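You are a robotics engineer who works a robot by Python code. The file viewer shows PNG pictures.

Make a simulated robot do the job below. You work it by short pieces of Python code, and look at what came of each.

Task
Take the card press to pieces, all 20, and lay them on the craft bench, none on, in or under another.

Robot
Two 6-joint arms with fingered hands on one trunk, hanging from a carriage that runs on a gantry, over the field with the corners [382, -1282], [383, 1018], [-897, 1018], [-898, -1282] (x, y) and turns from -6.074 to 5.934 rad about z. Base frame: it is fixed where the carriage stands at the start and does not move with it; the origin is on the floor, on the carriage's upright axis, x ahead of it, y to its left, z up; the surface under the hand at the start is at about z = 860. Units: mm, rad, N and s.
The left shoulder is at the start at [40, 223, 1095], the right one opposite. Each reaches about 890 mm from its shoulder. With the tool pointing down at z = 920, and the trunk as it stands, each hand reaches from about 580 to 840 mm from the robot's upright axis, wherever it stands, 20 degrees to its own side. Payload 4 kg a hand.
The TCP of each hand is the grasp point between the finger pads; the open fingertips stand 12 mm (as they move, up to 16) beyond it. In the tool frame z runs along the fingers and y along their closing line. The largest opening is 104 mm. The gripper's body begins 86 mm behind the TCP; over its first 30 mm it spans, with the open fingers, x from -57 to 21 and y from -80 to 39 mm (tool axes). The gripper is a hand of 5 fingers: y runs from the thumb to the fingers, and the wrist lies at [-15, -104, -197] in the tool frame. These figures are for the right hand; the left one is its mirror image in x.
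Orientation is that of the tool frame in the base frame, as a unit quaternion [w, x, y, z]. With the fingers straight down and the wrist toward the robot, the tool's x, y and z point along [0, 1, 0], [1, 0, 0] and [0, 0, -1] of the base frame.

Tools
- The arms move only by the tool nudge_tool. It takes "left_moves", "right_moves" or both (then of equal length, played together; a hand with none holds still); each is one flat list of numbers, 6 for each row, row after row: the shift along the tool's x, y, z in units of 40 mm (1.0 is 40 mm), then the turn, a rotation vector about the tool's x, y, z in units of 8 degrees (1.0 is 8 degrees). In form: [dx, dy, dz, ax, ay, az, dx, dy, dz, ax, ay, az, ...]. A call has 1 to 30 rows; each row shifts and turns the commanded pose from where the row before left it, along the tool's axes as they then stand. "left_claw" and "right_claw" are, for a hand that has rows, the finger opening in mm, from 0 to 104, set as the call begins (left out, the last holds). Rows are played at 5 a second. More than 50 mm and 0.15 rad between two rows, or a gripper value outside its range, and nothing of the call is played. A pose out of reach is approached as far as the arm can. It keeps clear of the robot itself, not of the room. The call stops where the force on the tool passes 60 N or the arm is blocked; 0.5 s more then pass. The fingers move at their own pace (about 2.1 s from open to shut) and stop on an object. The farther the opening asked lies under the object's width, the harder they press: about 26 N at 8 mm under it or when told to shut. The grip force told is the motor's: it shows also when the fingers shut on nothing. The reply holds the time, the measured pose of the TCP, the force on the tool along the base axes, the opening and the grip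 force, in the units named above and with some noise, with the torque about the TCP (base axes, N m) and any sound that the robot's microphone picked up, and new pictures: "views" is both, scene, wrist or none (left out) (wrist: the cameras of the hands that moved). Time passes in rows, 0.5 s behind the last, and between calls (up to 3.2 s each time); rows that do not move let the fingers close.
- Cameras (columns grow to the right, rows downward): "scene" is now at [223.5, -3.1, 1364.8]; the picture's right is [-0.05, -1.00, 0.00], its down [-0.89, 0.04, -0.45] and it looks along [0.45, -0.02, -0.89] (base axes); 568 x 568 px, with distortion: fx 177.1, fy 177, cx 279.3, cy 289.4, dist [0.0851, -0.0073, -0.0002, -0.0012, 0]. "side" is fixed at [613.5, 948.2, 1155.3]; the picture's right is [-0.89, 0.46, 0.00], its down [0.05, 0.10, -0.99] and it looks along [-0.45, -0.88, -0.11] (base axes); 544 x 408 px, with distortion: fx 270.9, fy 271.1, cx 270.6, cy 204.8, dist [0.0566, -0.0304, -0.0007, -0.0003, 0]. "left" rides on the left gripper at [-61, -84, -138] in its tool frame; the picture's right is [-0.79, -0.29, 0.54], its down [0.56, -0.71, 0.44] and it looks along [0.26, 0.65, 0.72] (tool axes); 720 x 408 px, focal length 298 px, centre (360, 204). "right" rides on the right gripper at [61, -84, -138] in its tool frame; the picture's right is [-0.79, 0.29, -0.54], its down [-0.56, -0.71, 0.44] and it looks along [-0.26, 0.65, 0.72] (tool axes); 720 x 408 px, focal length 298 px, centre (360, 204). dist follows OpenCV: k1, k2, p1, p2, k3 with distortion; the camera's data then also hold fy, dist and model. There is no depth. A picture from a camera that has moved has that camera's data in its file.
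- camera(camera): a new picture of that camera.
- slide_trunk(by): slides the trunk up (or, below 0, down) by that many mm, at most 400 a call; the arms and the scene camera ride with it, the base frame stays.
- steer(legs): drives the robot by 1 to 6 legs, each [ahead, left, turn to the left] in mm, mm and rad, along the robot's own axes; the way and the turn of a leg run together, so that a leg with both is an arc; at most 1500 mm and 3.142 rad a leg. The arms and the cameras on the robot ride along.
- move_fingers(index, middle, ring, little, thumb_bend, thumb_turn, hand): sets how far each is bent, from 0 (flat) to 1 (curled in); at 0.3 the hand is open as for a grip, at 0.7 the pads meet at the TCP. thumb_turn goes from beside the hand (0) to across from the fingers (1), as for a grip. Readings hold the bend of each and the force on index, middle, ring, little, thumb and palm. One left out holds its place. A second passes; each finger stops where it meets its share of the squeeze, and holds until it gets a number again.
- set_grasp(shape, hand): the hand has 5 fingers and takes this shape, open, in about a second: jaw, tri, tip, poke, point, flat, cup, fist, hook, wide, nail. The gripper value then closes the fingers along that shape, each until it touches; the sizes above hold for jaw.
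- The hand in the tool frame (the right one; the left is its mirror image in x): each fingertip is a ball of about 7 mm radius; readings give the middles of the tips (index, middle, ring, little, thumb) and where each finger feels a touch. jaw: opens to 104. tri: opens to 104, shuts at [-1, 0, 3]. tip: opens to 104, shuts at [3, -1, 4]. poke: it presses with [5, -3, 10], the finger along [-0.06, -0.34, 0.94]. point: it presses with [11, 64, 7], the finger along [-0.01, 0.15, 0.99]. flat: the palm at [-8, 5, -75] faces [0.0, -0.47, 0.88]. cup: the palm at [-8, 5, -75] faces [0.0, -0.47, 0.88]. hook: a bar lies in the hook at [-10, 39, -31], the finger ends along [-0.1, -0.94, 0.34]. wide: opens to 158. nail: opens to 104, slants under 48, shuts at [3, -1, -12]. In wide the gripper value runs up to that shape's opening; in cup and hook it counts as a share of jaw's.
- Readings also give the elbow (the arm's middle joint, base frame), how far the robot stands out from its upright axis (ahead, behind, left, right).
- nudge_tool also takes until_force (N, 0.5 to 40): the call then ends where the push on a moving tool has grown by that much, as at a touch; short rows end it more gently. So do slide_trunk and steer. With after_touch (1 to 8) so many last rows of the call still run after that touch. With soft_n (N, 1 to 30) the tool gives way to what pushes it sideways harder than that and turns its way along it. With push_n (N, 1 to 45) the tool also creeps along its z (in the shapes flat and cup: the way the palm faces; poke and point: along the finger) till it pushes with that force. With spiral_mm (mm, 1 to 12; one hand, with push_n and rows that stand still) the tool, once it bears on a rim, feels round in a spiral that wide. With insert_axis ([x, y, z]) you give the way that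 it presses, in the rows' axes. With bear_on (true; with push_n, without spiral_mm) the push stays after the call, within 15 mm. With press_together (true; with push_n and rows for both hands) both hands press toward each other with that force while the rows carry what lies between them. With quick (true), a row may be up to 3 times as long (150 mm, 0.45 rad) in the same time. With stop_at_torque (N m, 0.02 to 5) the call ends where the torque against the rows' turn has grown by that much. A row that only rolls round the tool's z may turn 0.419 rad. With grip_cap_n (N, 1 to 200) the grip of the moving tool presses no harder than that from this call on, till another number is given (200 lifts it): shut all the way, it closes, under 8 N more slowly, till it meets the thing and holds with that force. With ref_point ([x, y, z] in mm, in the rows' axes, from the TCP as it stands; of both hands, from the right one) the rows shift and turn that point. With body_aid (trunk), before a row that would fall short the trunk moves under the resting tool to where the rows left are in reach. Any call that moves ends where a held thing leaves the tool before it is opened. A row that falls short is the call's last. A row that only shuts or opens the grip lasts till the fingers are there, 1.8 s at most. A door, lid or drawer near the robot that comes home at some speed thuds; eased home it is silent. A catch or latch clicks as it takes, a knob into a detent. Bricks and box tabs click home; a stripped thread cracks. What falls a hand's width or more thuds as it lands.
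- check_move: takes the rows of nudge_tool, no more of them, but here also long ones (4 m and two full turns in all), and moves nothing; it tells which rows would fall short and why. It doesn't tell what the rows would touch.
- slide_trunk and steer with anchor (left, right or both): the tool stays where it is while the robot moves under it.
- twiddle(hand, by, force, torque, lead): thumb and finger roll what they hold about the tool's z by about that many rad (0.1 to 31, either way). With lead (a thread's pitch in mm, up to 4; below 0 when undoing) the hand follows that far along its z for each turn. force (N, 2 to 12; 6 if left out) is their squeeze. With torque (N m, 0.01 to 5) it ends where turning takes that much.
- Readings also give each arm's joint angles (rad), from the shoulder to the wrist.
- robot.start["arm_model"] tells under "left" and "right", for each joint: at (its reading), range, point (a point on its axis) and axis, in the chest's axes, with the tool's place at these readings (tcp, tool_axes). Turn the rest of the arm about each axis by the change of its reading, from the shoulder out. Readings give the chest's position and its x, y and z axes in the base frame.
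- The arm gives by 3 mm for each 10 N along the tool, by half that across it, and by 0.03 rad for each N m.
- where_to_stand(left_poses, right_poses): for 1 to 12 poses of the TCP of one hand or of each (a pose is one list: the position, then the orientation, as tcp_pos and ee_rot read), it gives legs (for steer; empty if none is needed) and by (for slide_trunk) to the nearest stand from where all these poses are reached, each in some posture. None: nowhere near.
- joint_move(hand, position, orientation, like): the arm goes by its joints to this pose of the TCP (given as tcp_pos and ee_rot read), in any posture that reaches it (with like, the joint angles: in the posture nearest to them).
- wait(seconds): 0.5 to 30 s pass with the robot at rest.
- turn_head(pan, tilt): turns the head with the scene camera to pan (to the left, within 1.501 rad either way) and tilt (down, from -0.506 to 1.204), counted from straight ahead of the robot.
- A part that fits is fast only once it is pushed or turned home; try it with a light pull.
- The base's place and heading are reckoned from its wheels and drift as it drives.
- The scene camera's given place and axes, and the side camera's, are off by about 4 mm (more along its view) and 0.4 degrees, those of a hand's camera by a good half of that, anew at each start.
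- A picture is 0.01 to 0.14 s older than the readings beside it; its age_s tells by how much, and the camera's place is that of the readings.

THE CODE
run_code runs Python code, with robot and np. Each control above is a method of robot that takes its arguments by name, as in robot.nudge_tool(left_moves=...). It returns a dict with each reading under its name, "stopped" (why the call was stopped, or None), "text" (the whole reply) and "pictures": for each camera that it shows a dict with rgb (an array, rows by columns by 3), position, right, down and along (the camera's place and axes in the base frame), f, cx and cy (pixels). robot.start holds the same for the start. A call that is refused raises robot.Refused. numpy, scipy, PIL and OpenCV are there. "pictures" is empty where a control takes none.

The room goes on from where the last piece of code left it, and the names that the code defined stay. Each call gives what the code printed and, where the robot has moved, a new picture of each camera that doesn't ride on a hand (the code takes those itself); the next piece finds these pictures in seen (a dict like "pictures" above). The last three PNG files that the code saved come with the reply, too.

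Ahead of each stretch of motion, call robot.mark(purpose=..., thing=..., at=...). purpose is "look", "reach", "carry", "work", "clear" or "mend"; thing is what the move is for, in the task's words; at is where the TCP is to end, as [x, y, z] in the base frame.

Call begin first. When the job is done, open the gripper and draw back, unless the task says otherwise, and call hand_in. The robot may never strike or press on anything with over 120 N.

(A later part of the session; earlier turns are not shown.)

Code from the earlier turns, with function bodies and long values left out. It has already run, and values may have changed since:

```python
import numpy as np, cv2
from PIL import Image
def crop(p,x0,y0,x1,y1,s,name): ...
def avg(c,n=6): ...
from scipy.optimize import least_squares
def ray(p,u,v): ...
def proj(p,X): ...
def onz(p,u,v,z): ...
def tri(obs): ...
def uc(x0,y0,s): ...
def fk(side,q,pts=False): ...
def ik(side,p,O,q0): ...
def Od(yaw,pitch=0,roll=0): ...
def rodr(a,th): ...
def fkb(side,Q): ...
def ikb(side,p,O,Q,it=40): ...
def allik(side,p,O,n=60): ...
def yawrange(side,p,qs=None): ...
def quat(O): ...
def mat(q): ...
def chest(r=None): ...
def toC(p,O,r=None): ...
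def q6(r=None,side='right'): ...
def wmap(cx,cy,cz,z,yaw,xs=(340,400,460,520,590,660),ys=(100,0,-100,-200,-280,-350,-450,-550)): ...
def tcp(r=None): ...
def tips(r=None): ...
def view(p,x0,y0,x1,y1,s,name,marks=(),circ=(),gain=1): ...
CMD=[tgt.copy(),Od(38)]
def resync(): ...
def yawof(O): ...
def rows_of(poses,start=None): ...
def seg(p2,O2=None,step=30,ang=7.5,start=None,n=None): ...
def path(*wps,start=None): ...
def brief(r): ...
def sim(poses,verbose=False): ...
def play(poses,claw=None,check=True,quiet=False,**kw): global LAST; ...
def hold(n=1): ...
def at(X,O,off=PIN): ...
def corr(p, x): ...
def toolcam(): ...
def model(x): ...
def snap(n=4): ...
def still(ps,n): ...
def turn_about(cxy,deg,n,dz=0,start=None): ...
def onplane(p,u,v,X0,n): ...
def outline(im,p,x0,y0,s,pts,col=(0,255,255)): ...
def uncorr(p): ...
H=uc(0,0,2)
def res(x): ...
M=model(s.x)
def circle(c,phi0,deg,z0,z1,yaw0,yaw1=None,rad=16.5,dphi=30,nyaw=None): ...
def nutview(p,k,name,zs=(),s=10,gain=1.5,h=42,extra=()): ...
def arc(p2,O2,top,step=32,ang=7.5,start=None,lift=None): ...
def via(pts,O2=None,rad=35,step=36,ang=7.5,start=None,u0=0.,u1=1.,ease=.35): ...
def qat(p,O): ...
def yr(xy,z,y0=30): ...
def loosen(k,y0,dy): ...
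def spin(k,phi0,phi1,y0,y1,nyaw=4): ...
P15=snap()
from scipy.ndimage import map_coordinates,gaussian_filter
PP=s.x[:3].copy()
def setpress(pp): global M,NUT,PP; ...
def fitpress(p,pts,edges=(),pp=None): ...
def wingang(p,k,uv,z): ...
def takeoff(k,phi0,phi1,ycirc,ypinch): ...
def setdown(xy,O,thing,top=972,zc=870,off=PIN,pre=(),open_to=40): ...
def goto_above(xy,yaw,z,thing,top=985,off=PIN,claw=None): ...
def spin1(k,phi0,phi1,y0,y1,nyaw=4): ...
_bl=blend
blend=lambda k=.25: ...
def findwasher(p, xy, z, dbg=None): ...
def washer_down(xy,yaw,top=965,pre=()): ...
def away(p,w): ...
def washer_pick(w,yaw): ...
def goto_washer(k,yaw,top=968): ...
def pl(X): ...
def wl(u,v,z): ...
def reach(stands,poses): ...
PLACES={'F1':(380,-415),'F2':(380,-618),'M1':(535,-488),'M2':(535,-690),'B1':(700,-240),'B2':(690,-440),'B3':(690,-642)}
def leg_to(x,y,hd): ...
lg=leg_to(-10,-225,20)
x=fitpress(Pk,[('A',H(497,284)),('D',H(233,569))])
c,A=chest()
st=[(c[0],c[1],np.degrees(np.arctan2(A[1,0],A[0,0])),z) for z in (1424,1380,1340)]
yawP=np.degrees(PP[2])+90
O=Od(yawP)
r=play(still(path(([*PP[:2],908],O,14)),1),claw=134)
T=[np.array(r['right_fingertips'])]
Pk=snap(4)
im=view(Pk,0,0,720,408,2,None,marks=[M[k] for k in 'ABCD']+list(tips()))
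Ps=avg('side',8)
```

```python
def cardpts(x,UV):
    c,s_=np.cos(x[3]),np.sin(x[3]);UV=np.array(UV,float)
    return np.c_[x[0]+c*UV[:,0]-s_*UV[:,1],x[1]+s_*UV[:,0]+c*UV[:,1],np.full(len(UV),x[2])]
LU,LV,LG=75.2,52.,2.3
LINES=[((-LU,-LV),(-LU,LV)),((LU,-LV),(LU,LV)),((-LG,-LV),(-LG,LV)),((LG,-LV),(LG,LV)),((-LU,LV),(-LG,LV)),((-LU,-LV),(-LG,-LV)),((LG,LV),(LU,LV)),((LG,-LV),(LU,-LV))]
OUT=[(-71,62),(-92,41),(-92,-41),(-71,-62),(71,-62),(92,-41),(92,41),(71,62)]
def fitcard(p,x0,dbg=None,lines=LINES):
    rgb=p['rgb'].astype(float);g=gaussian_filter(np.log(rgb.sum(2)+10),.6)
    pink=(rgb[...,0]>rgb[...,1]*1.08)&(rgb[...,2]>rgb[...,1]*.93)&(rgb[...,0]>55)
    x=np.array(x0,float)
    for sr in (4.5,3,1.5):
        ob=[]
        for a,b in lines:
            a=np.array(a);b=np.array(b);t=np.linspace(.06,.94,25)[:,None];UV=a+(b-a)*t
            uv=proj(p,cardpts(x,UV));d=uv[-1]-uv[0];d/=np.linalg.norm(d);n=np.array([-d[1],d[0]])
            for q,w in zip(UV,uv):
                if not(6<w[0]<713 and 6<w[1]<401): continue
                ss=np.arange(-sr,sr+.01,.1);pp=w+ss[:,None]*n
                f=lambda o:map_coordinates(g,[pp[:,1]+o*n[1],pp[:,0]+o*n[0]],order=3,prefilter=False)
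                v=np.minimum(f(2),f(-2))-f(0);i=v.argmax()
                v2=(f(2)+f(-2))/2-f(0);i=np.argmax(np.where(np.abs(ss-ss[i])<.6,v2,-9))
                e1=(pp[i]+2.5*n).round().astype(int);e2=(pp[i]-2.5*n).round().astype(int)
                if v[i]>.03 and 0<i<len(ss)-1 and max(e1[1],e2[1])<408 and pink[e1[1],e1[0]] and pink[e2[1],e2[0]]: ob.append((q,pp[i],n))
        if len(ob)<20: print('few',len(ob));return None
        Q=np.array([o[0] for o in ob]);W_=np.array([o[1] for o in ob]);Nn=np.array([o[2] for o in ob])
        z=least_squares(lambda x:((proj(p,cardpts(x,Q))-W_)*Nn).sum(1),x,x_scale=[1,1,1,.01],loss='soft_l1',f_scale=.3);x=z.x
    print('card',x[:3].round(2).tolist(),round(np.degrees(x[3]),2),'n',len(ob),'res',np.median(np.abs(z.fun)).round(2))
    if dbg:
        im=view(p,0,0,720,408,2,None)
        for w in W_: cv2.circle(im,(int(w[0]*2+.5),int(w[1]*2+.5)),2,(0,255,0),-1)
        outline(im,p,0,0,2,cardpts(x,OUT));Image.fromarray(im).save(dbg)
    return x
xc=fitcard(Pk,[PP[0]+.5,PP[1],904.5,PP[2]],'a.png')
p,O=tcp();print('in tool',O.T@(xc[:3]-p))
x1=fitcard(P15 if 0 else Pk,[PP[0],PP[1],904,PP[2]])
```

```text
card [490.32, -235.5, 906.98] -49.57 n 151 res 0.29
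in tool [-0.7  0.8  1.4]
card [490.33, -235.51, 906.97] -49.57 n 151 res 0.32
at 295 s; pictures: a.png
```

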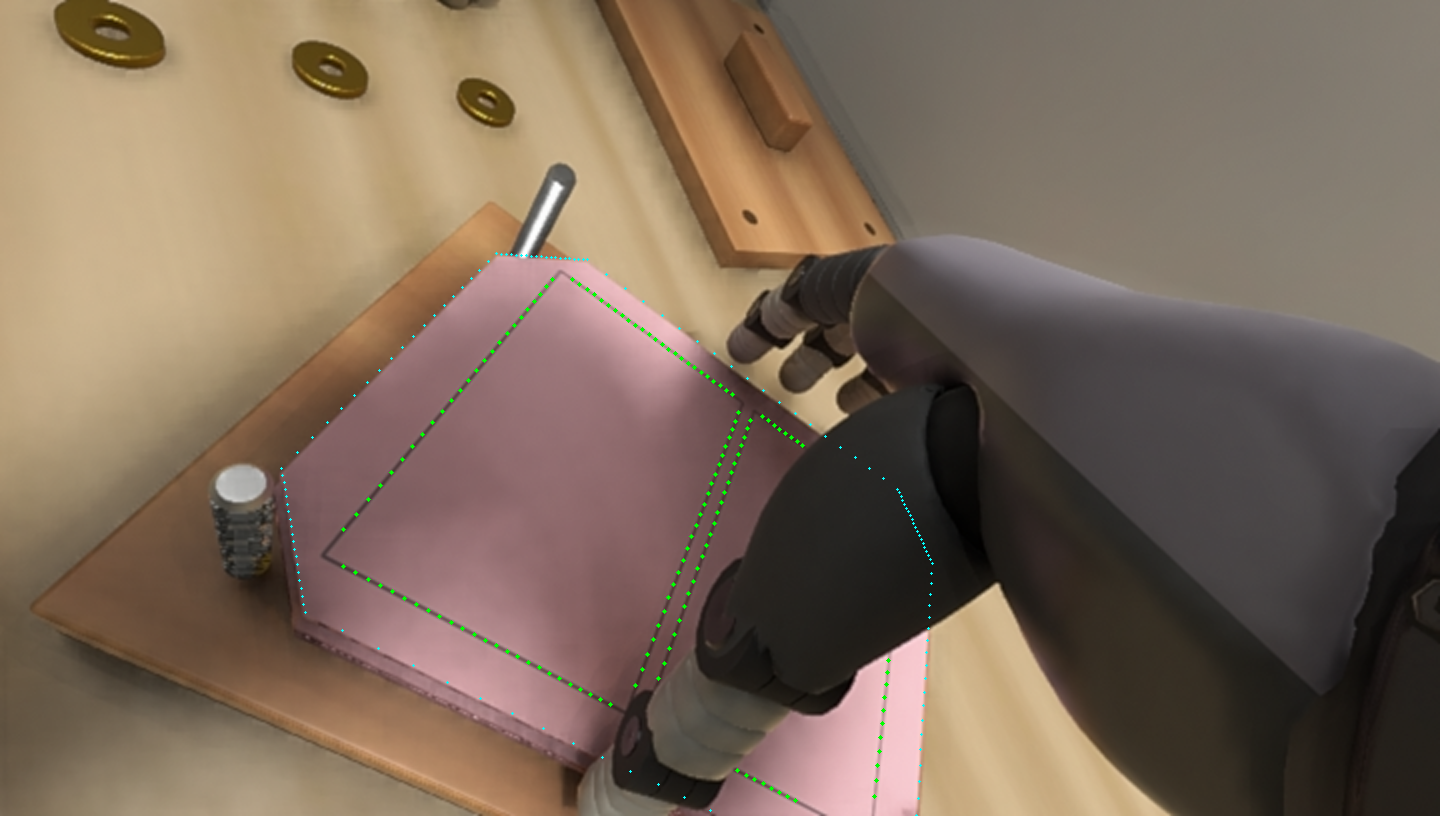

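```python
Pk=snap(16)
view(Pk,130,280,250,380,10,'a.png',gain=1.7);view(Pk,230,330,330,408,10,'b.png',gain=1.9);
```

```text
at 295 s; pictures: a.png, b.png
```

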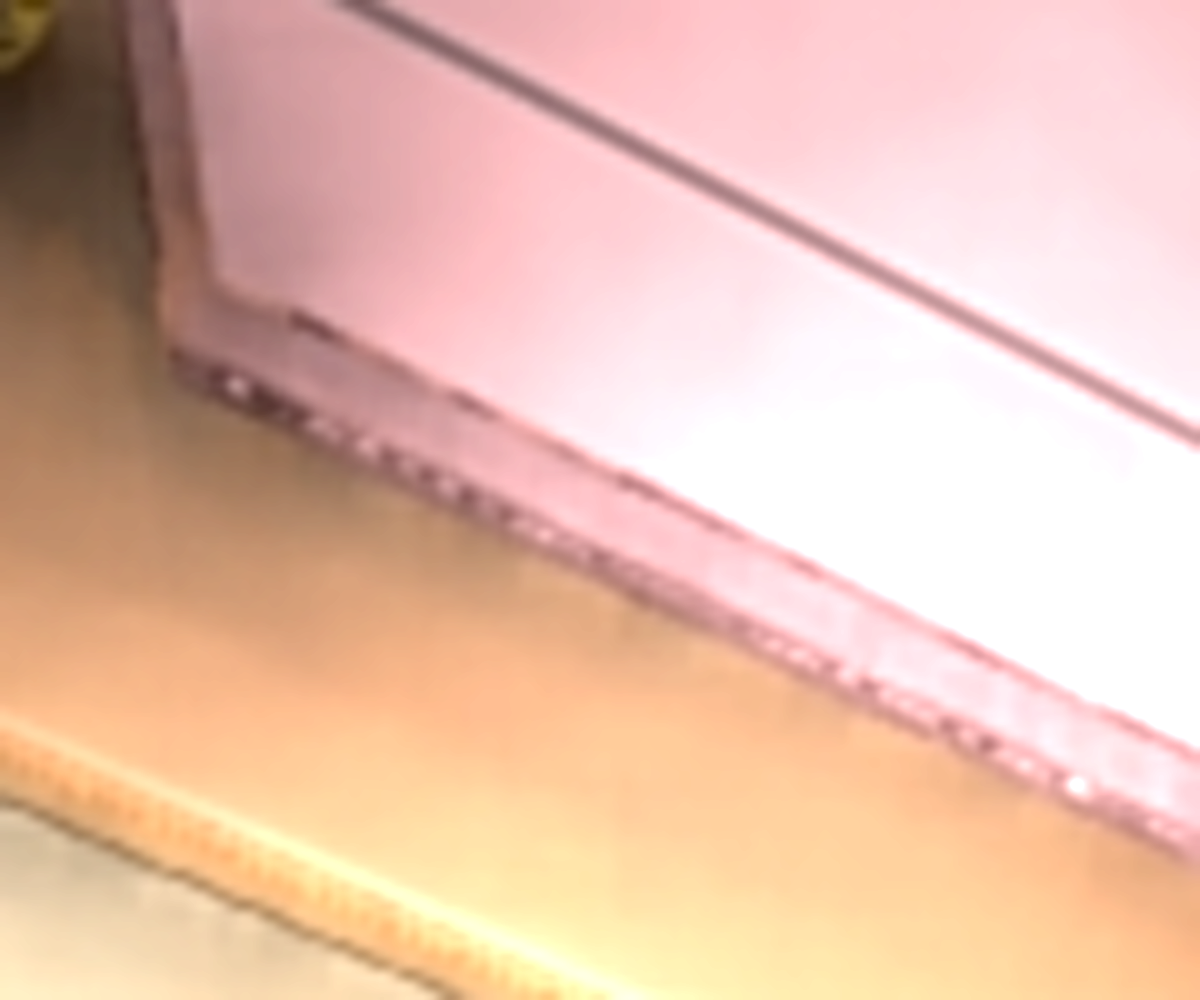

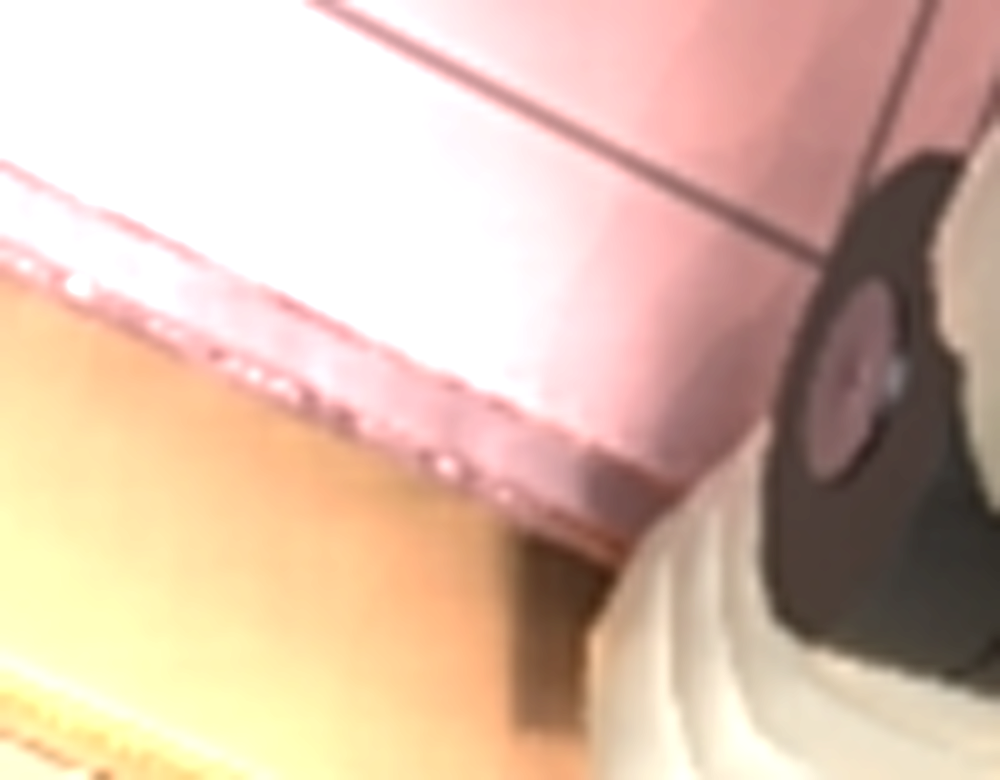

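```python
O=Od(yawP,1.3)
tg=wl(1.0,2.2,905.0)
r=play([(CMD[0],CMD[1]),(CMD[0],CMD[1])]+path((tg,O,2)),claw=142)
print(r['right_fingertips'])
r=play(hold(4),claw=118,grip_cap_n=2.5)
print(r['right_fingertips'])
Pk=snap(8);xc=fitcard(Pk,[*tg[:2],906,PP[2]]);p,O_=tcp();print('in tool',O_.T@(xc[:3]-p))
Image.fromarray(cv2.resize(Pk['rgb'],None,fx=2,fy=2,interpolation=cv2.INTER_CUBIC)).save('a.png')
```

```text
t 296.7 stop: None | tcp [ 490.3 -235.   904.9] yaw 41.0 d [-0.9  0.1 -0.1] | F [-0.1, -0.9, 0.2] T [0.02, -0.02, -0.01] | w 140.5 g 0.0 ff [0.1, 0.1, 0.0, 0.0, 0.0, 0.1]
   > right joints allow a turn about the tool's z of: [0.349, -1.571]
[[13.1, 77.4, -10.5], [-9.9, 77.8, -8.8], [-33.8, 78.2, -12.2], [-58.7, 72.6, -32.7], [0.4, -78.4, -10.0]]
t 298.6 stop: None | tcp [ 490.6 -234.9  905.2] yaw 41.0 d [-0.6  0.2  0.2] | F [1.2, 0.4, -0.4] T [0.0, -0.01, 0.02] | w 125.1 g 2.6 ff [0.3, 0.0, 0.5, 0.0, 0.1, 0.0]
   > right_mean force: [0.09, 0.18, 0.1]
   > right_touch: [-, -, [-31.5, 57.1, 1.3], -, -]
   > right joints allow a turn about the tool's z of: [0.349, -1.571]
[[12.2, 64.3, -0.9], [-9.4, 66.4, -0.3], [-31.2, 62.1, -1.8], [-54.4, 56.6, -19.2], [0.1, -70.8, -3.1]]
few 0
Traceback (most recent call last):
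  File "code60", line 7, in <module>
    Pk=snap(8);xc=fitcard(Pk,[*tg[:2],906,PP[2]]);p,O_=tcp();print('in tool',O_.T@(xc[:3]-p))
                                                                                   ~~^^^^
TypeError: 'NoneType' object is not subscriptable
at 299 s; pictures: scene, side
```

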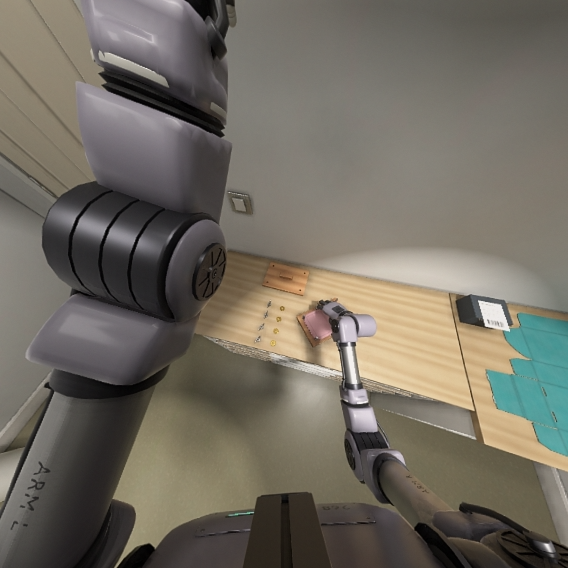

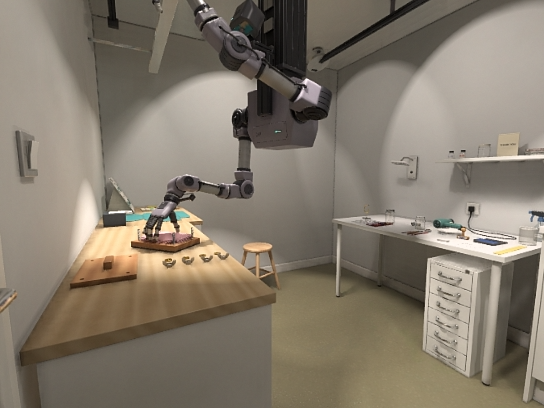

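```python
Image.fromarray(cv2.resize(Pk['rgb'],None,fx=2,fy=2,interpolation=cv2.INTER_CUBIC)).save('b.png')
r=robot.wait(seconds=.5);LAST=r;brief(r);print(r['right_fingertips'])
Pk=snap(8)
Image.fromarray(cv2.resize(Pk['rgb'],None,fx=2,fy=2,interpolation=cv2.INTER_CUBIC)).save('a.png')
```

```text
t 299.1 stop: None | tcp [ 490.2 -235.   904.9] yaw 41.0 d [-1.   0.1 -0.1] | F [-0.6, -0.4, 0.4] T [0.04, 0.03, -0.01] | w 122.7 g 2.4 ff [0.5, 0.0, 0.1, 0.0, 0.3, 0.0]
   > right_mean force: [-0.05, 0.1, 0.88]
   > right_touch: [[12.7, 58.4, 3.3], -, -, -, -]
[[11.6, 64.2, 0.4], [-9.4, 66.4, -0.3], [-33.6, 62.7, -3.0], [-55.3, 56.6, -19.3], [0.2, -69.2, -3.1]]
at 299 s; pictures: scene, side, b.png, a.png
```

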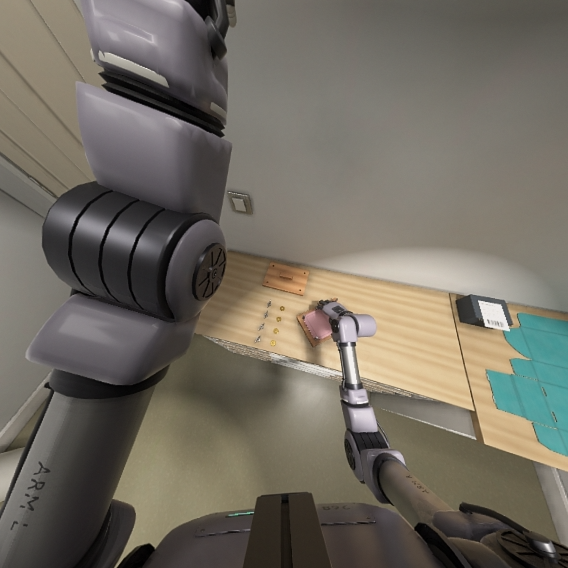

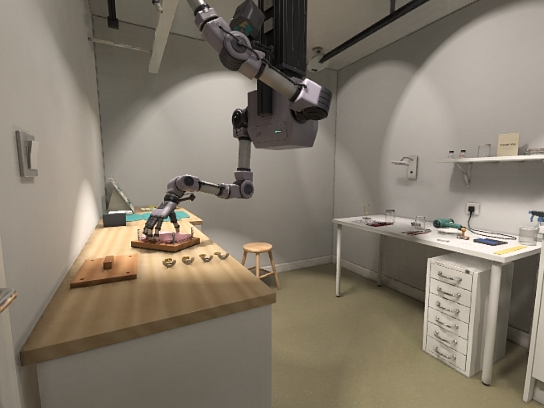

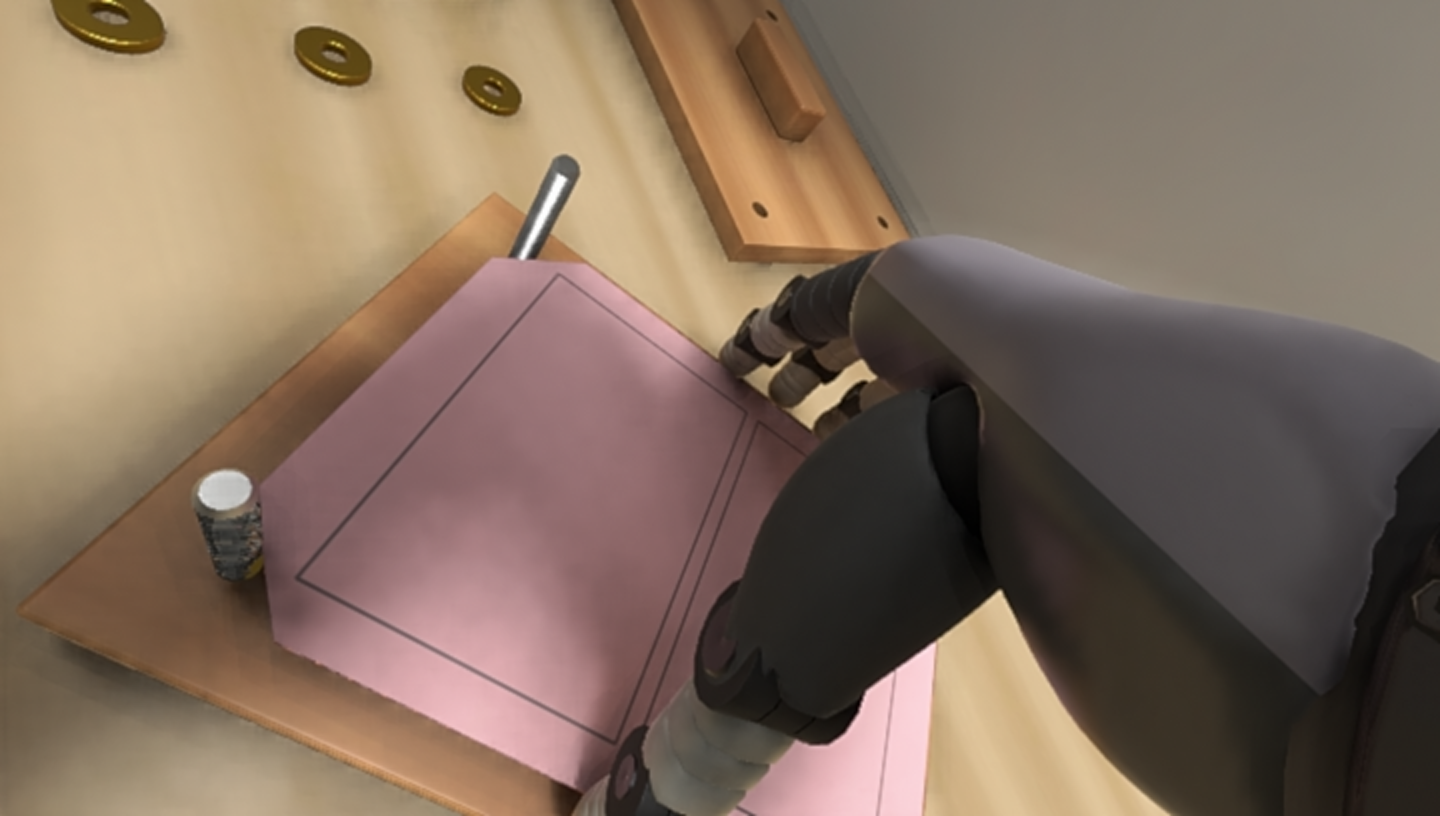

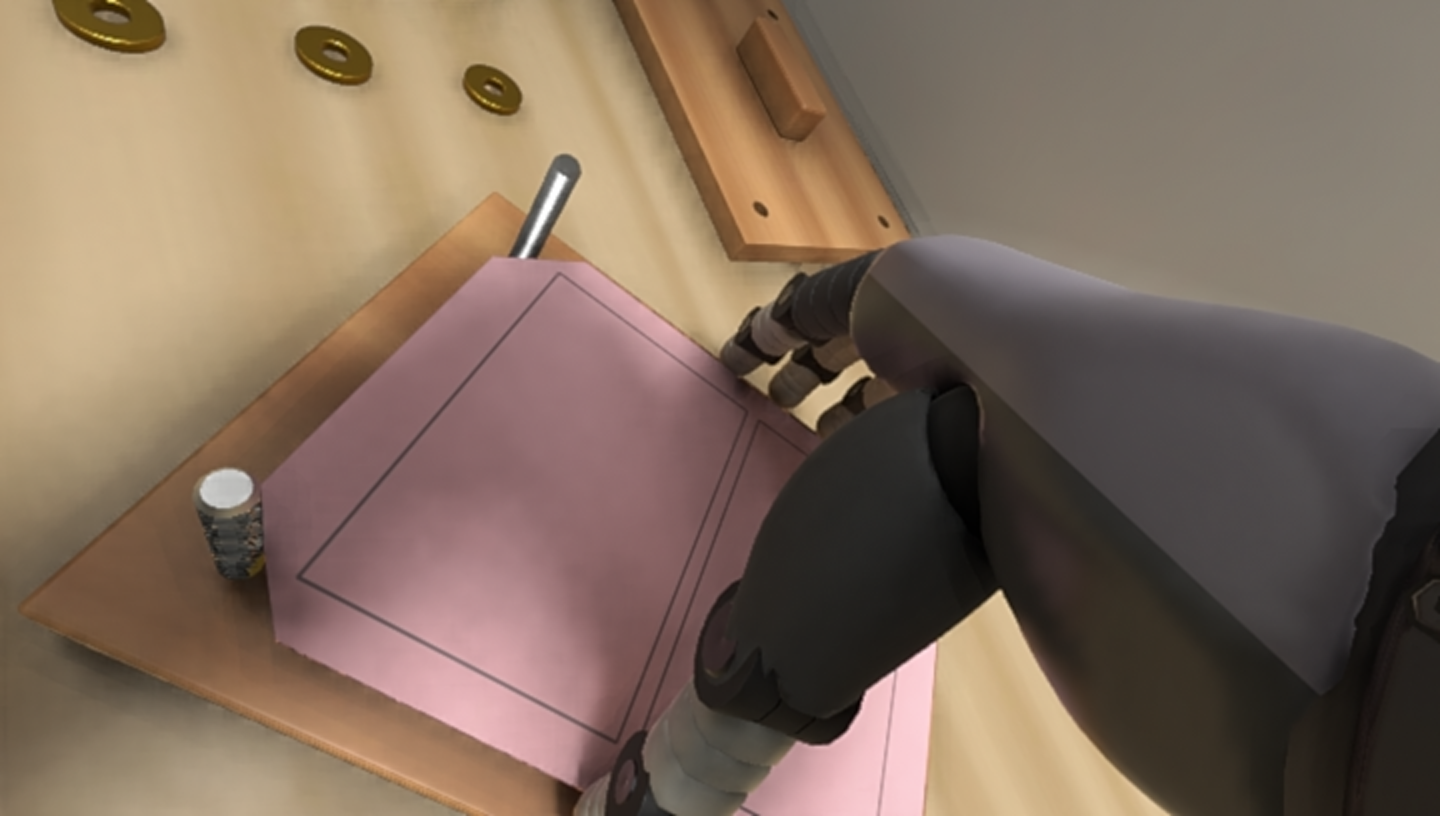

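```python
_fc=fitcard
def fitcard(p,x0,dbg=None):
    rgb=p['rgb'].astype(float);g=np.log(rgb.sum(2)+10);rid=np.clip(gaussian_filter(g,2.2)-gaussian_filter(g,.9),0,.06)
    pink=((rgb[...,0]>rgb[...,1]*1.08)&(rgb[...,2]>rgb[...,1]*.93)&(rgb[...,0]>60)).astype(np.uint8)
    rid*=cv2.erode(pink,np.ones((5,5),np.uint8));rid=gaussian_filter(rid,1.)
    UV=np.concatenate([np.linspace(a,b,14) for a,b in LINES]);best=(-1,None)
    for dx in np.arange(-6,6.1,1):
        for dy in np.arange(-6,6.1,1):
            for dz in (-3,-1.5,0,1.5,3):
                for dt in (-.02,0,.02):
                    x=np.array(x0)+[dx,dy,dz,dt];uv=proj(p,cardpts(x,UV)).round().astype(int)
                    ok=(uv[:,0]>=0)&(uv[:,0]<720)&(uv[:,1]>=0)&(uv[:,1]<408);sc=rid[uv[ok,1],uv[ok,0]].sum()
                    if sc>best[0]: best=(sc,x)
    x=_fc(p,best[1],dbg)
    if x is not None:
        t,O_=tcp();print('  plate',pl(x[:3]),'tool',(O_.T@(x[:3]-t)).round(2).tolist())
    return x
xc=fitcard(Pk,[*PP[:2],906,PP[2]],'a.png')
```

```text
card [487.62, -238.93, 906.46] -49.89 n 136 res 0.29
  plate [  1.6  -3.1 906.5] tool [-1.28, -4.55, -1.46]
at 299 s; pictures: a.png
```

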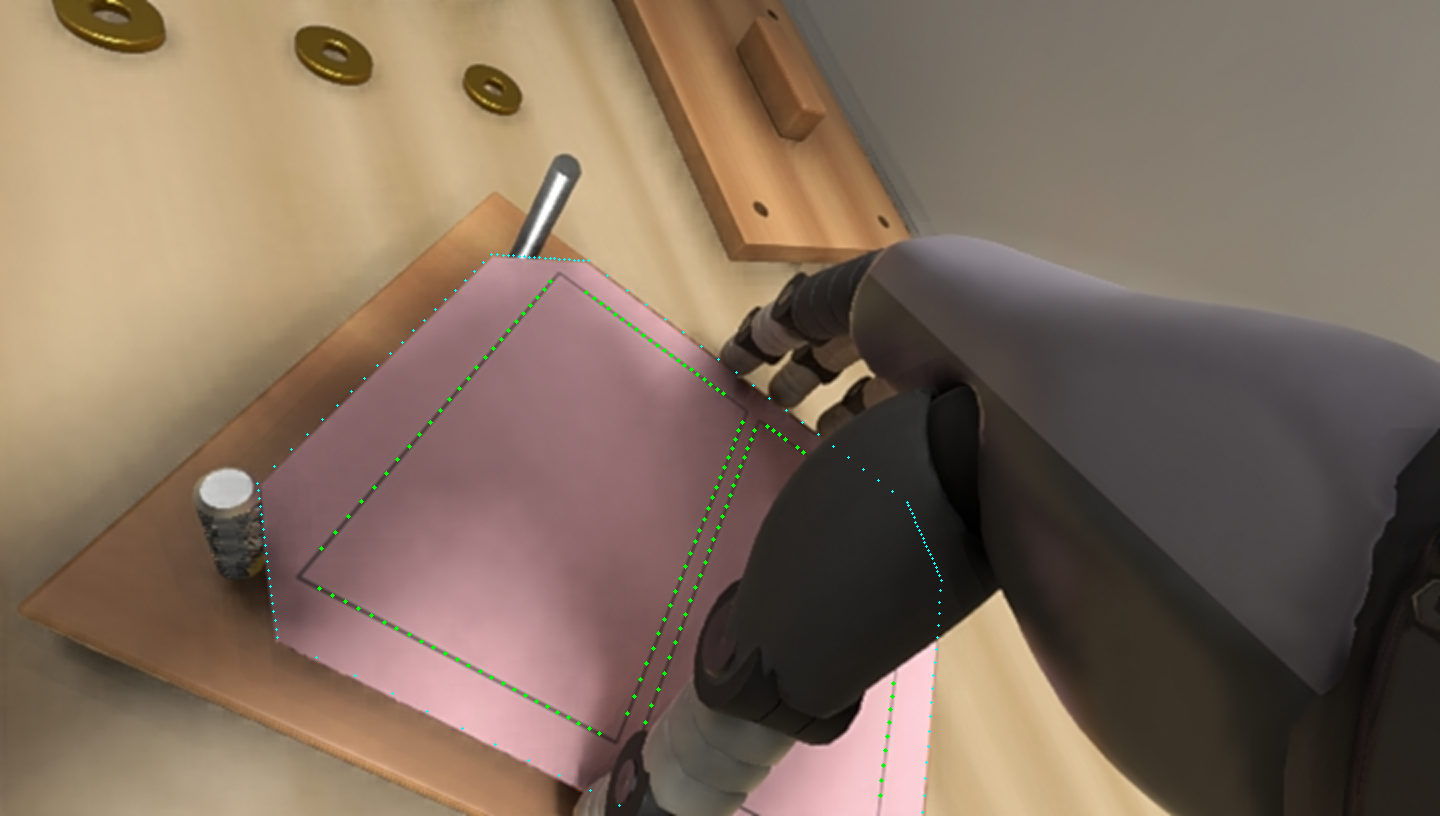

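```python
O=Od(yawP,-1.0)
tg=wl(1.0,1.5,902.4)
r=play([(CMD[0],CMD[1]),(CMD[0],CMD[1])]+path((tg,O,2)),claw=138)
print(r['right_fingertips'])
r=play(hold(6),claw=116,grip_cap_n=5)
print(r['right_fingertips'],r['right_bend'])
Pk=snap(8);xc=fitcard(Pk,[*PP[:2],906,PP[2]])
Image.fromarray(cv2.resize(Pk['rgb'],None,fx=2,fy=2,interpolation=cv2.INTER_CUBIC)).save('a.png')
```

```text
t 300.8 stop: None | tcp [ 490.7 -236.9  901.5] yaw 41.0 d [-0.  -1.4 -0.9] | F [0.2, -0.2, -0.5] T [0.03, -0.01, 0.02] | w 137.6 g 0.1 ff [0.1, 0.0, 0.0, 0.0, 0.0, 0.1]
   > right joints allow a turn about the tool's z of: [0.524, -1.745]
[[13.2, 74.8, -7.8], [-10.1, 75.5, -6.5], [-32.5, 76.3, -11.1], [-57.7, 69.0, -28.9], [-0.7, -77.0, -7.4]]
t 302.6 stop: None | tcp [ 489.4 -235.   902.4] yaw 41.0 d [-1.3  0.5  0. ] | F [-0.5, 0.1, 1.3] T [0.04, -0.04, 0.0] | w 126.5 g 5.1 ff [1.7, 0.5, 0.4, 0.1, 2.3, 0.1]
   > right_mean force: [0.2, 0.04, 0.89]
   > right_touch: [[11.3, 60.1, 0.2], [-9.1, 60.0, 0.2], [-32.0, 60.2, 0.4], -, [0.1, -63.9, -1.6]]
   > right joints allow a turn about the tool's z of: [0.524, -1.745]
[[11.9, 66.4, -2.8], [-10.3, 66.4, -1.0], [-31.8, 65.5, -2.2], [-55.2, 56.3, -19.9], [0.4, -70.7, -3.5]] [0.27, 0.26, 0.26, 0.27, 0.1, 0.97]
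card [489.85, -237.07, 906.98] -49.77 n 134 res 0.17
  plate [  1.6  -0.2 907. ] tool [-1.87, -0.94, -4.59]
at 303 s; pictures: scene, side, a.png
```

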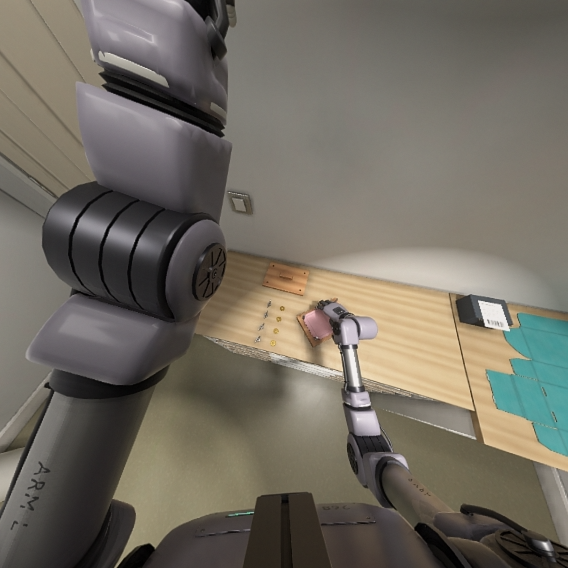

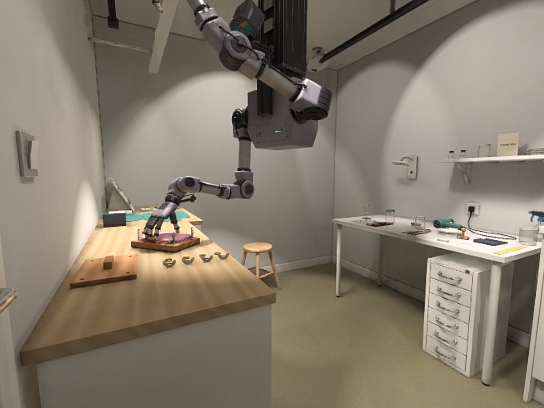

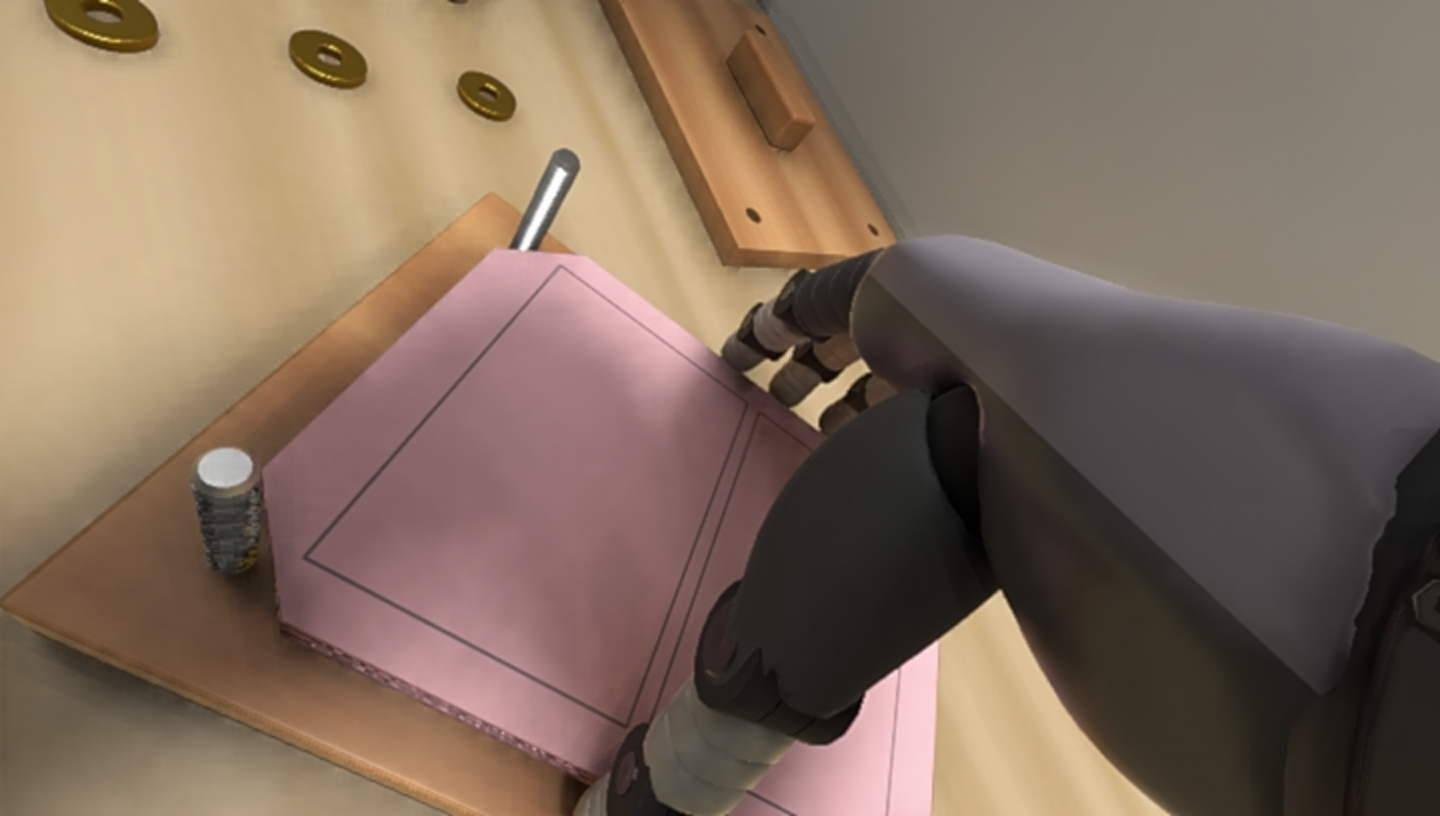

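```python
robot.mark(purpose='carry',thing='card',at=[535,-690,866])
p0=CMD[0].copy()
r=play(still(path((p0+[0,0,4],None,1.5),(p0+[0,0,18],None,4)),3))
print(r['right_fingertips'])
Pl=snap(10);xc=fitcard(Pl,[*PP[:2],924,PP[2]])
Image.fromarray(cv2.resize(Pl['rgb'],None,fx=2,fy=2,interpolation=cv2.INTER_CUBIC)).save('a.png')
view(Pl,120,270,320,408,6,'c.png',gain=1.5)
Ps=avg('side',8);crop(Ps,120,205,210,260,12,'b.png')
```

```text
t 304.2 stop: stopped in row 6 (right hand): the held thing left the tool; the commanded pose is now the measured one | tcp [ 489.1 -235.3  911.3] yaw 41.0 d [-1.6  0.2 -9.1] | F [-1.2, 0.0, -0.1] T [0.02, -0.02, 0.01] | w 116.9 g 0.2 ff [0.1, 0.1, 0.0, 0.1, 0.1, 0.0]
   > right joints allow a turn about the tool's z of: [0.349, -1.571]
   > stopped in row 6 (right hand): the held thing left the tool; the commanded pose is now the measured one
[[11.7, 63.2, -0.3], [-10.1, 64.9, 0.8], [-31.8, 65.5, -2.2], [-55.7, 60.1, -22.3], [0.2, -65.9, -2.3]]
card [486.41, -233.35, 917.46] -49.7 n 75 res 0.01
  plate [ -3.4  -0.3 917.5] tool [3.23, -0.65, -6.17]
at 304 s; pictures: scene, side, a.png, c.png, b.png
```

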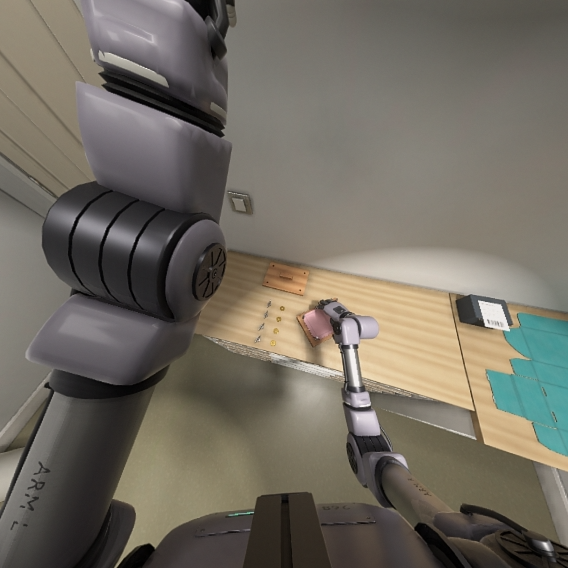

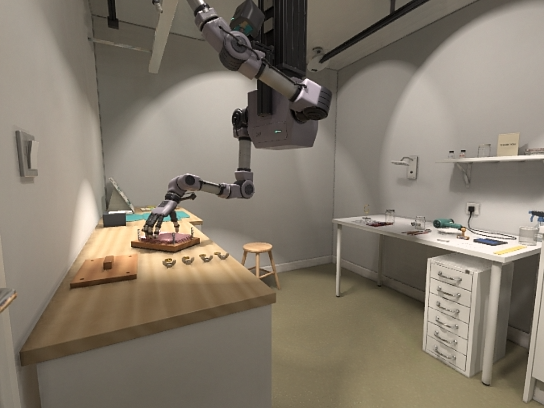

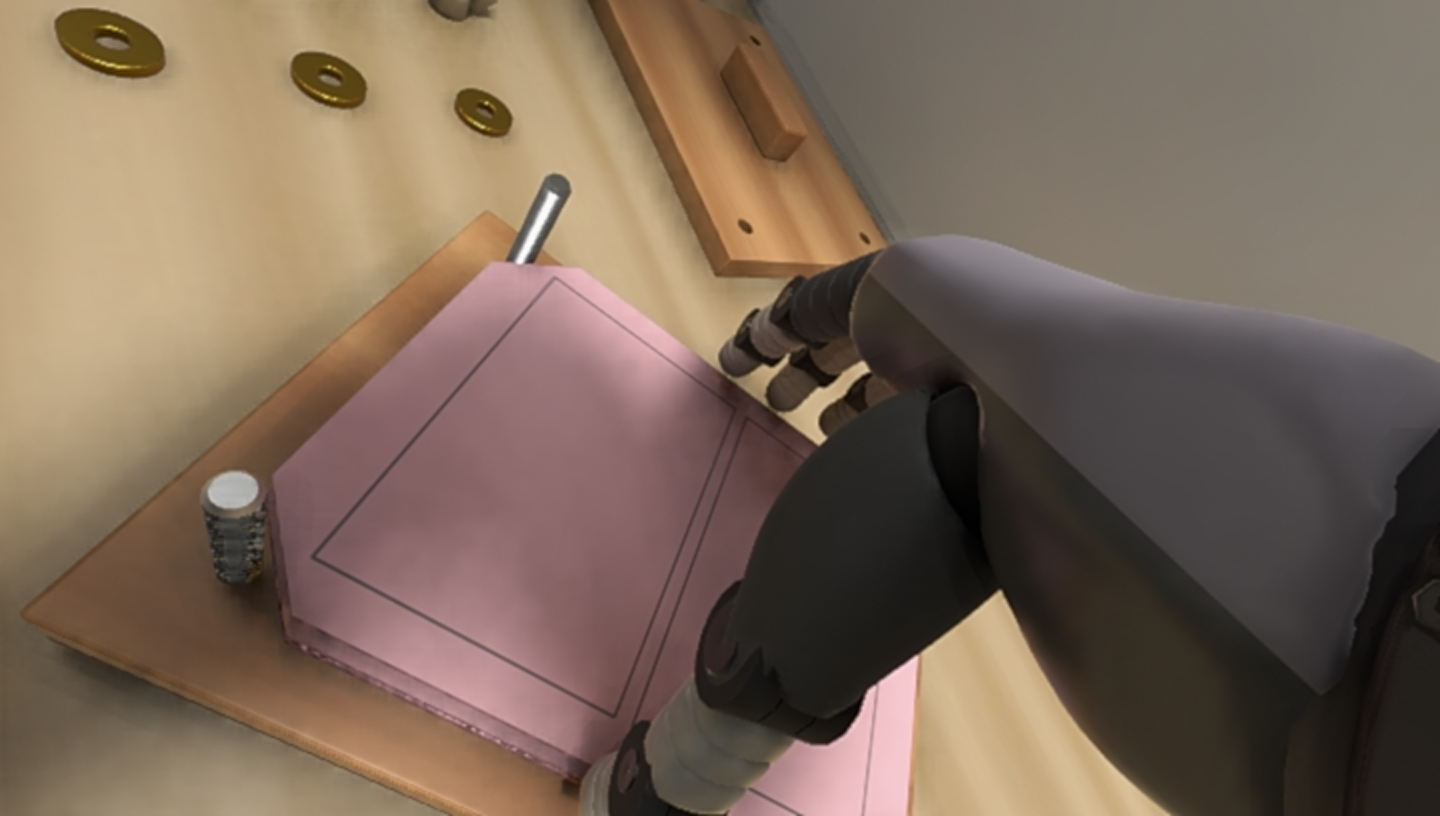

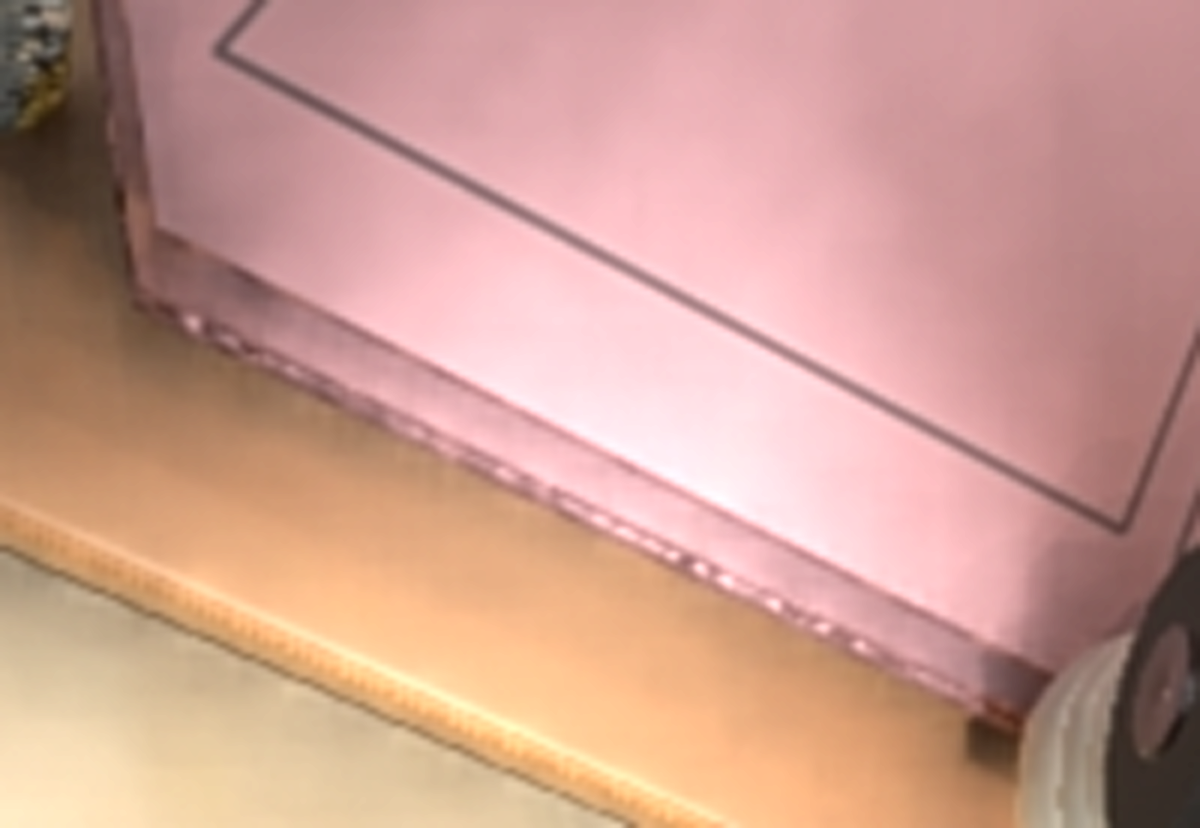

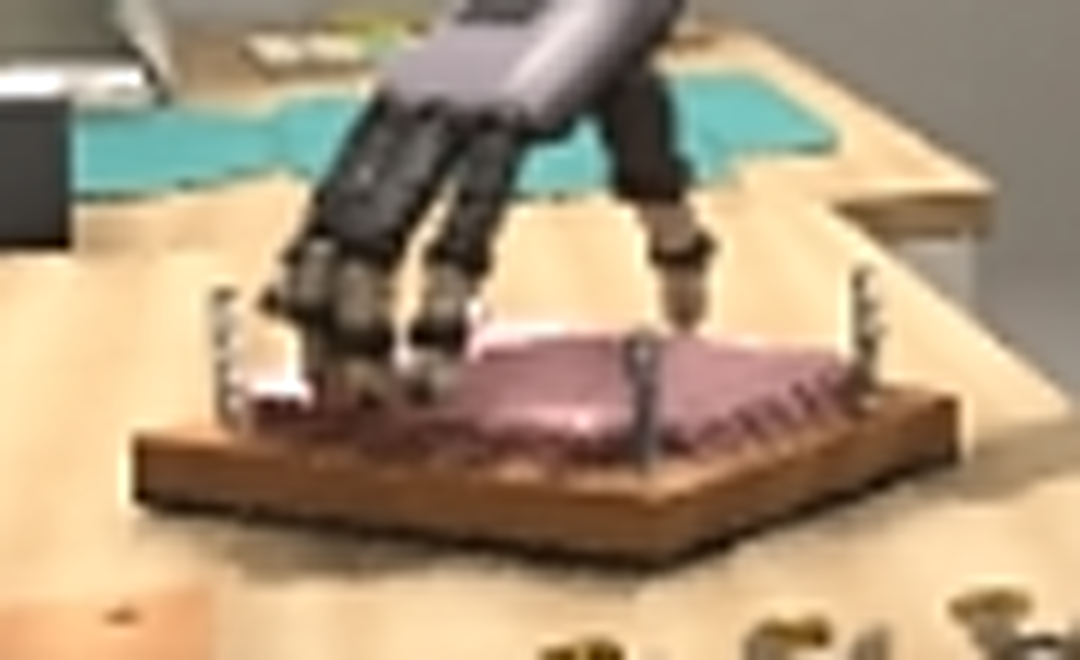

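```python
robot.mark(purpose='mend',thing='card',at=[490,-236,900])
O=Od(yawP,-1.0)
tg=wl(1.0,1.5,900.3)
r=play([(CMD[0],CMD[1]),(CMD[0],CMD[1])]+path((tg,O,4)),claw=138)
r=play(hold(6),claw=114,grip_cap_n=6)
print(r['right_fingertips'])
Pk=snap(6);xc=fitcard(Pk,[*PP[:2],906.5,PP[2]])
robot.mark(purpose='carry',thing='card',at=[535,-690,866])
p0=CMD[0].copy()
r=play(still(path((p0+[0,0,5],None,2.5)),2))
print(r['right_fingertips'])
Pl=snap(10);xc=fitcard(Pl,[*PP[:2],909,PP[2]])
view(Pl,120,270,320,408,6,'c.png',gain=1.5);
```

```text
t 306.0 stop: None | tcp [ 492.  -236.   899.1] yaw 41.0 d [ 1.3 -0.5 -1.2] | F [-0.3, -1.4, -0.4] T [0.01, 0.0, 0.01] | w 138.7 g 0.0 ff [0.0, 0.0, 0.1, 0.0, 0.0, 0.1]
   > right joints allow a turn about the tool's z of: [0.524, -1.745]
t 308.3 stop: None | tcp [ 492.  -235.7  901.2] yaw 41.0 d [ 1.3 -0.2  0.9] | F [-1.2, -0.1, 5.5] T [0.18, -0.16, -0.01] | w 111.7 g 2.9 ff [7.5, 3.6, 1.3, 0.0, 11.9, 0.0]
   > right_mean force: [-0.17, -0.36, 2.5]
   > right_touch: [[12.3, 60.7, 1.1], [-10.6, 60.1, 1.7], [-32.4, 59.9, 1.2], -, [0.2, -64.0, -4.5]]
   > right joints allow a turn about the tool's z of: [0.524, -1.745]
[[11.4, 65.0, 0.2], [-9.9, 64.6, 1.8], [-32.3, 64.3, -2.5], [-53.8, 51.1, -15.5], [-0.1, -68.9, -3.2]]
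card [491.03, -233.46, 908.75] -49.75 n 105 res 0.18
  plate [ -0.3   3.1 908.7] tool [2.31, 0.93, -7.53]
t 309.5 stop: None | tcp [ 493.5 -235.7  907.5] yaw 41.0 d [ 2.8 -0.2  2.2] | F [0.7, 0.0, 5.3] T [0.21, -0.19, 0.03] | w 112.5 g 0.4 ff [3.7, 1.9, 0.1, 0.0, 2.3, 0.0]
   > right_mean force: [0.34, -0.43, 5.29]
   > right_touch: [[10.9, 58.0, 7.1], [-9.9, 61.3, 7.9], -, -, [-0.3, -60.6, -3.8]]
   > right joints allow a turn about the tool's z of: [0.524, -1.745]
[[10.4, 58.8, 1.8], [-10.3, 61.8, 3.0], [-31.1, 62.6, -1.9], [-53.8, 51.1, -15.5], [-0.1, -67.9, -3.0]]
card [494.49, -232.89, 911.35] -49.4 n 82 res 0.26
  plate [  1.5   6.1 911.3] tool [1.47, 2.69, -3.78]
at 310 s; pictures: scene, side, c.png
```

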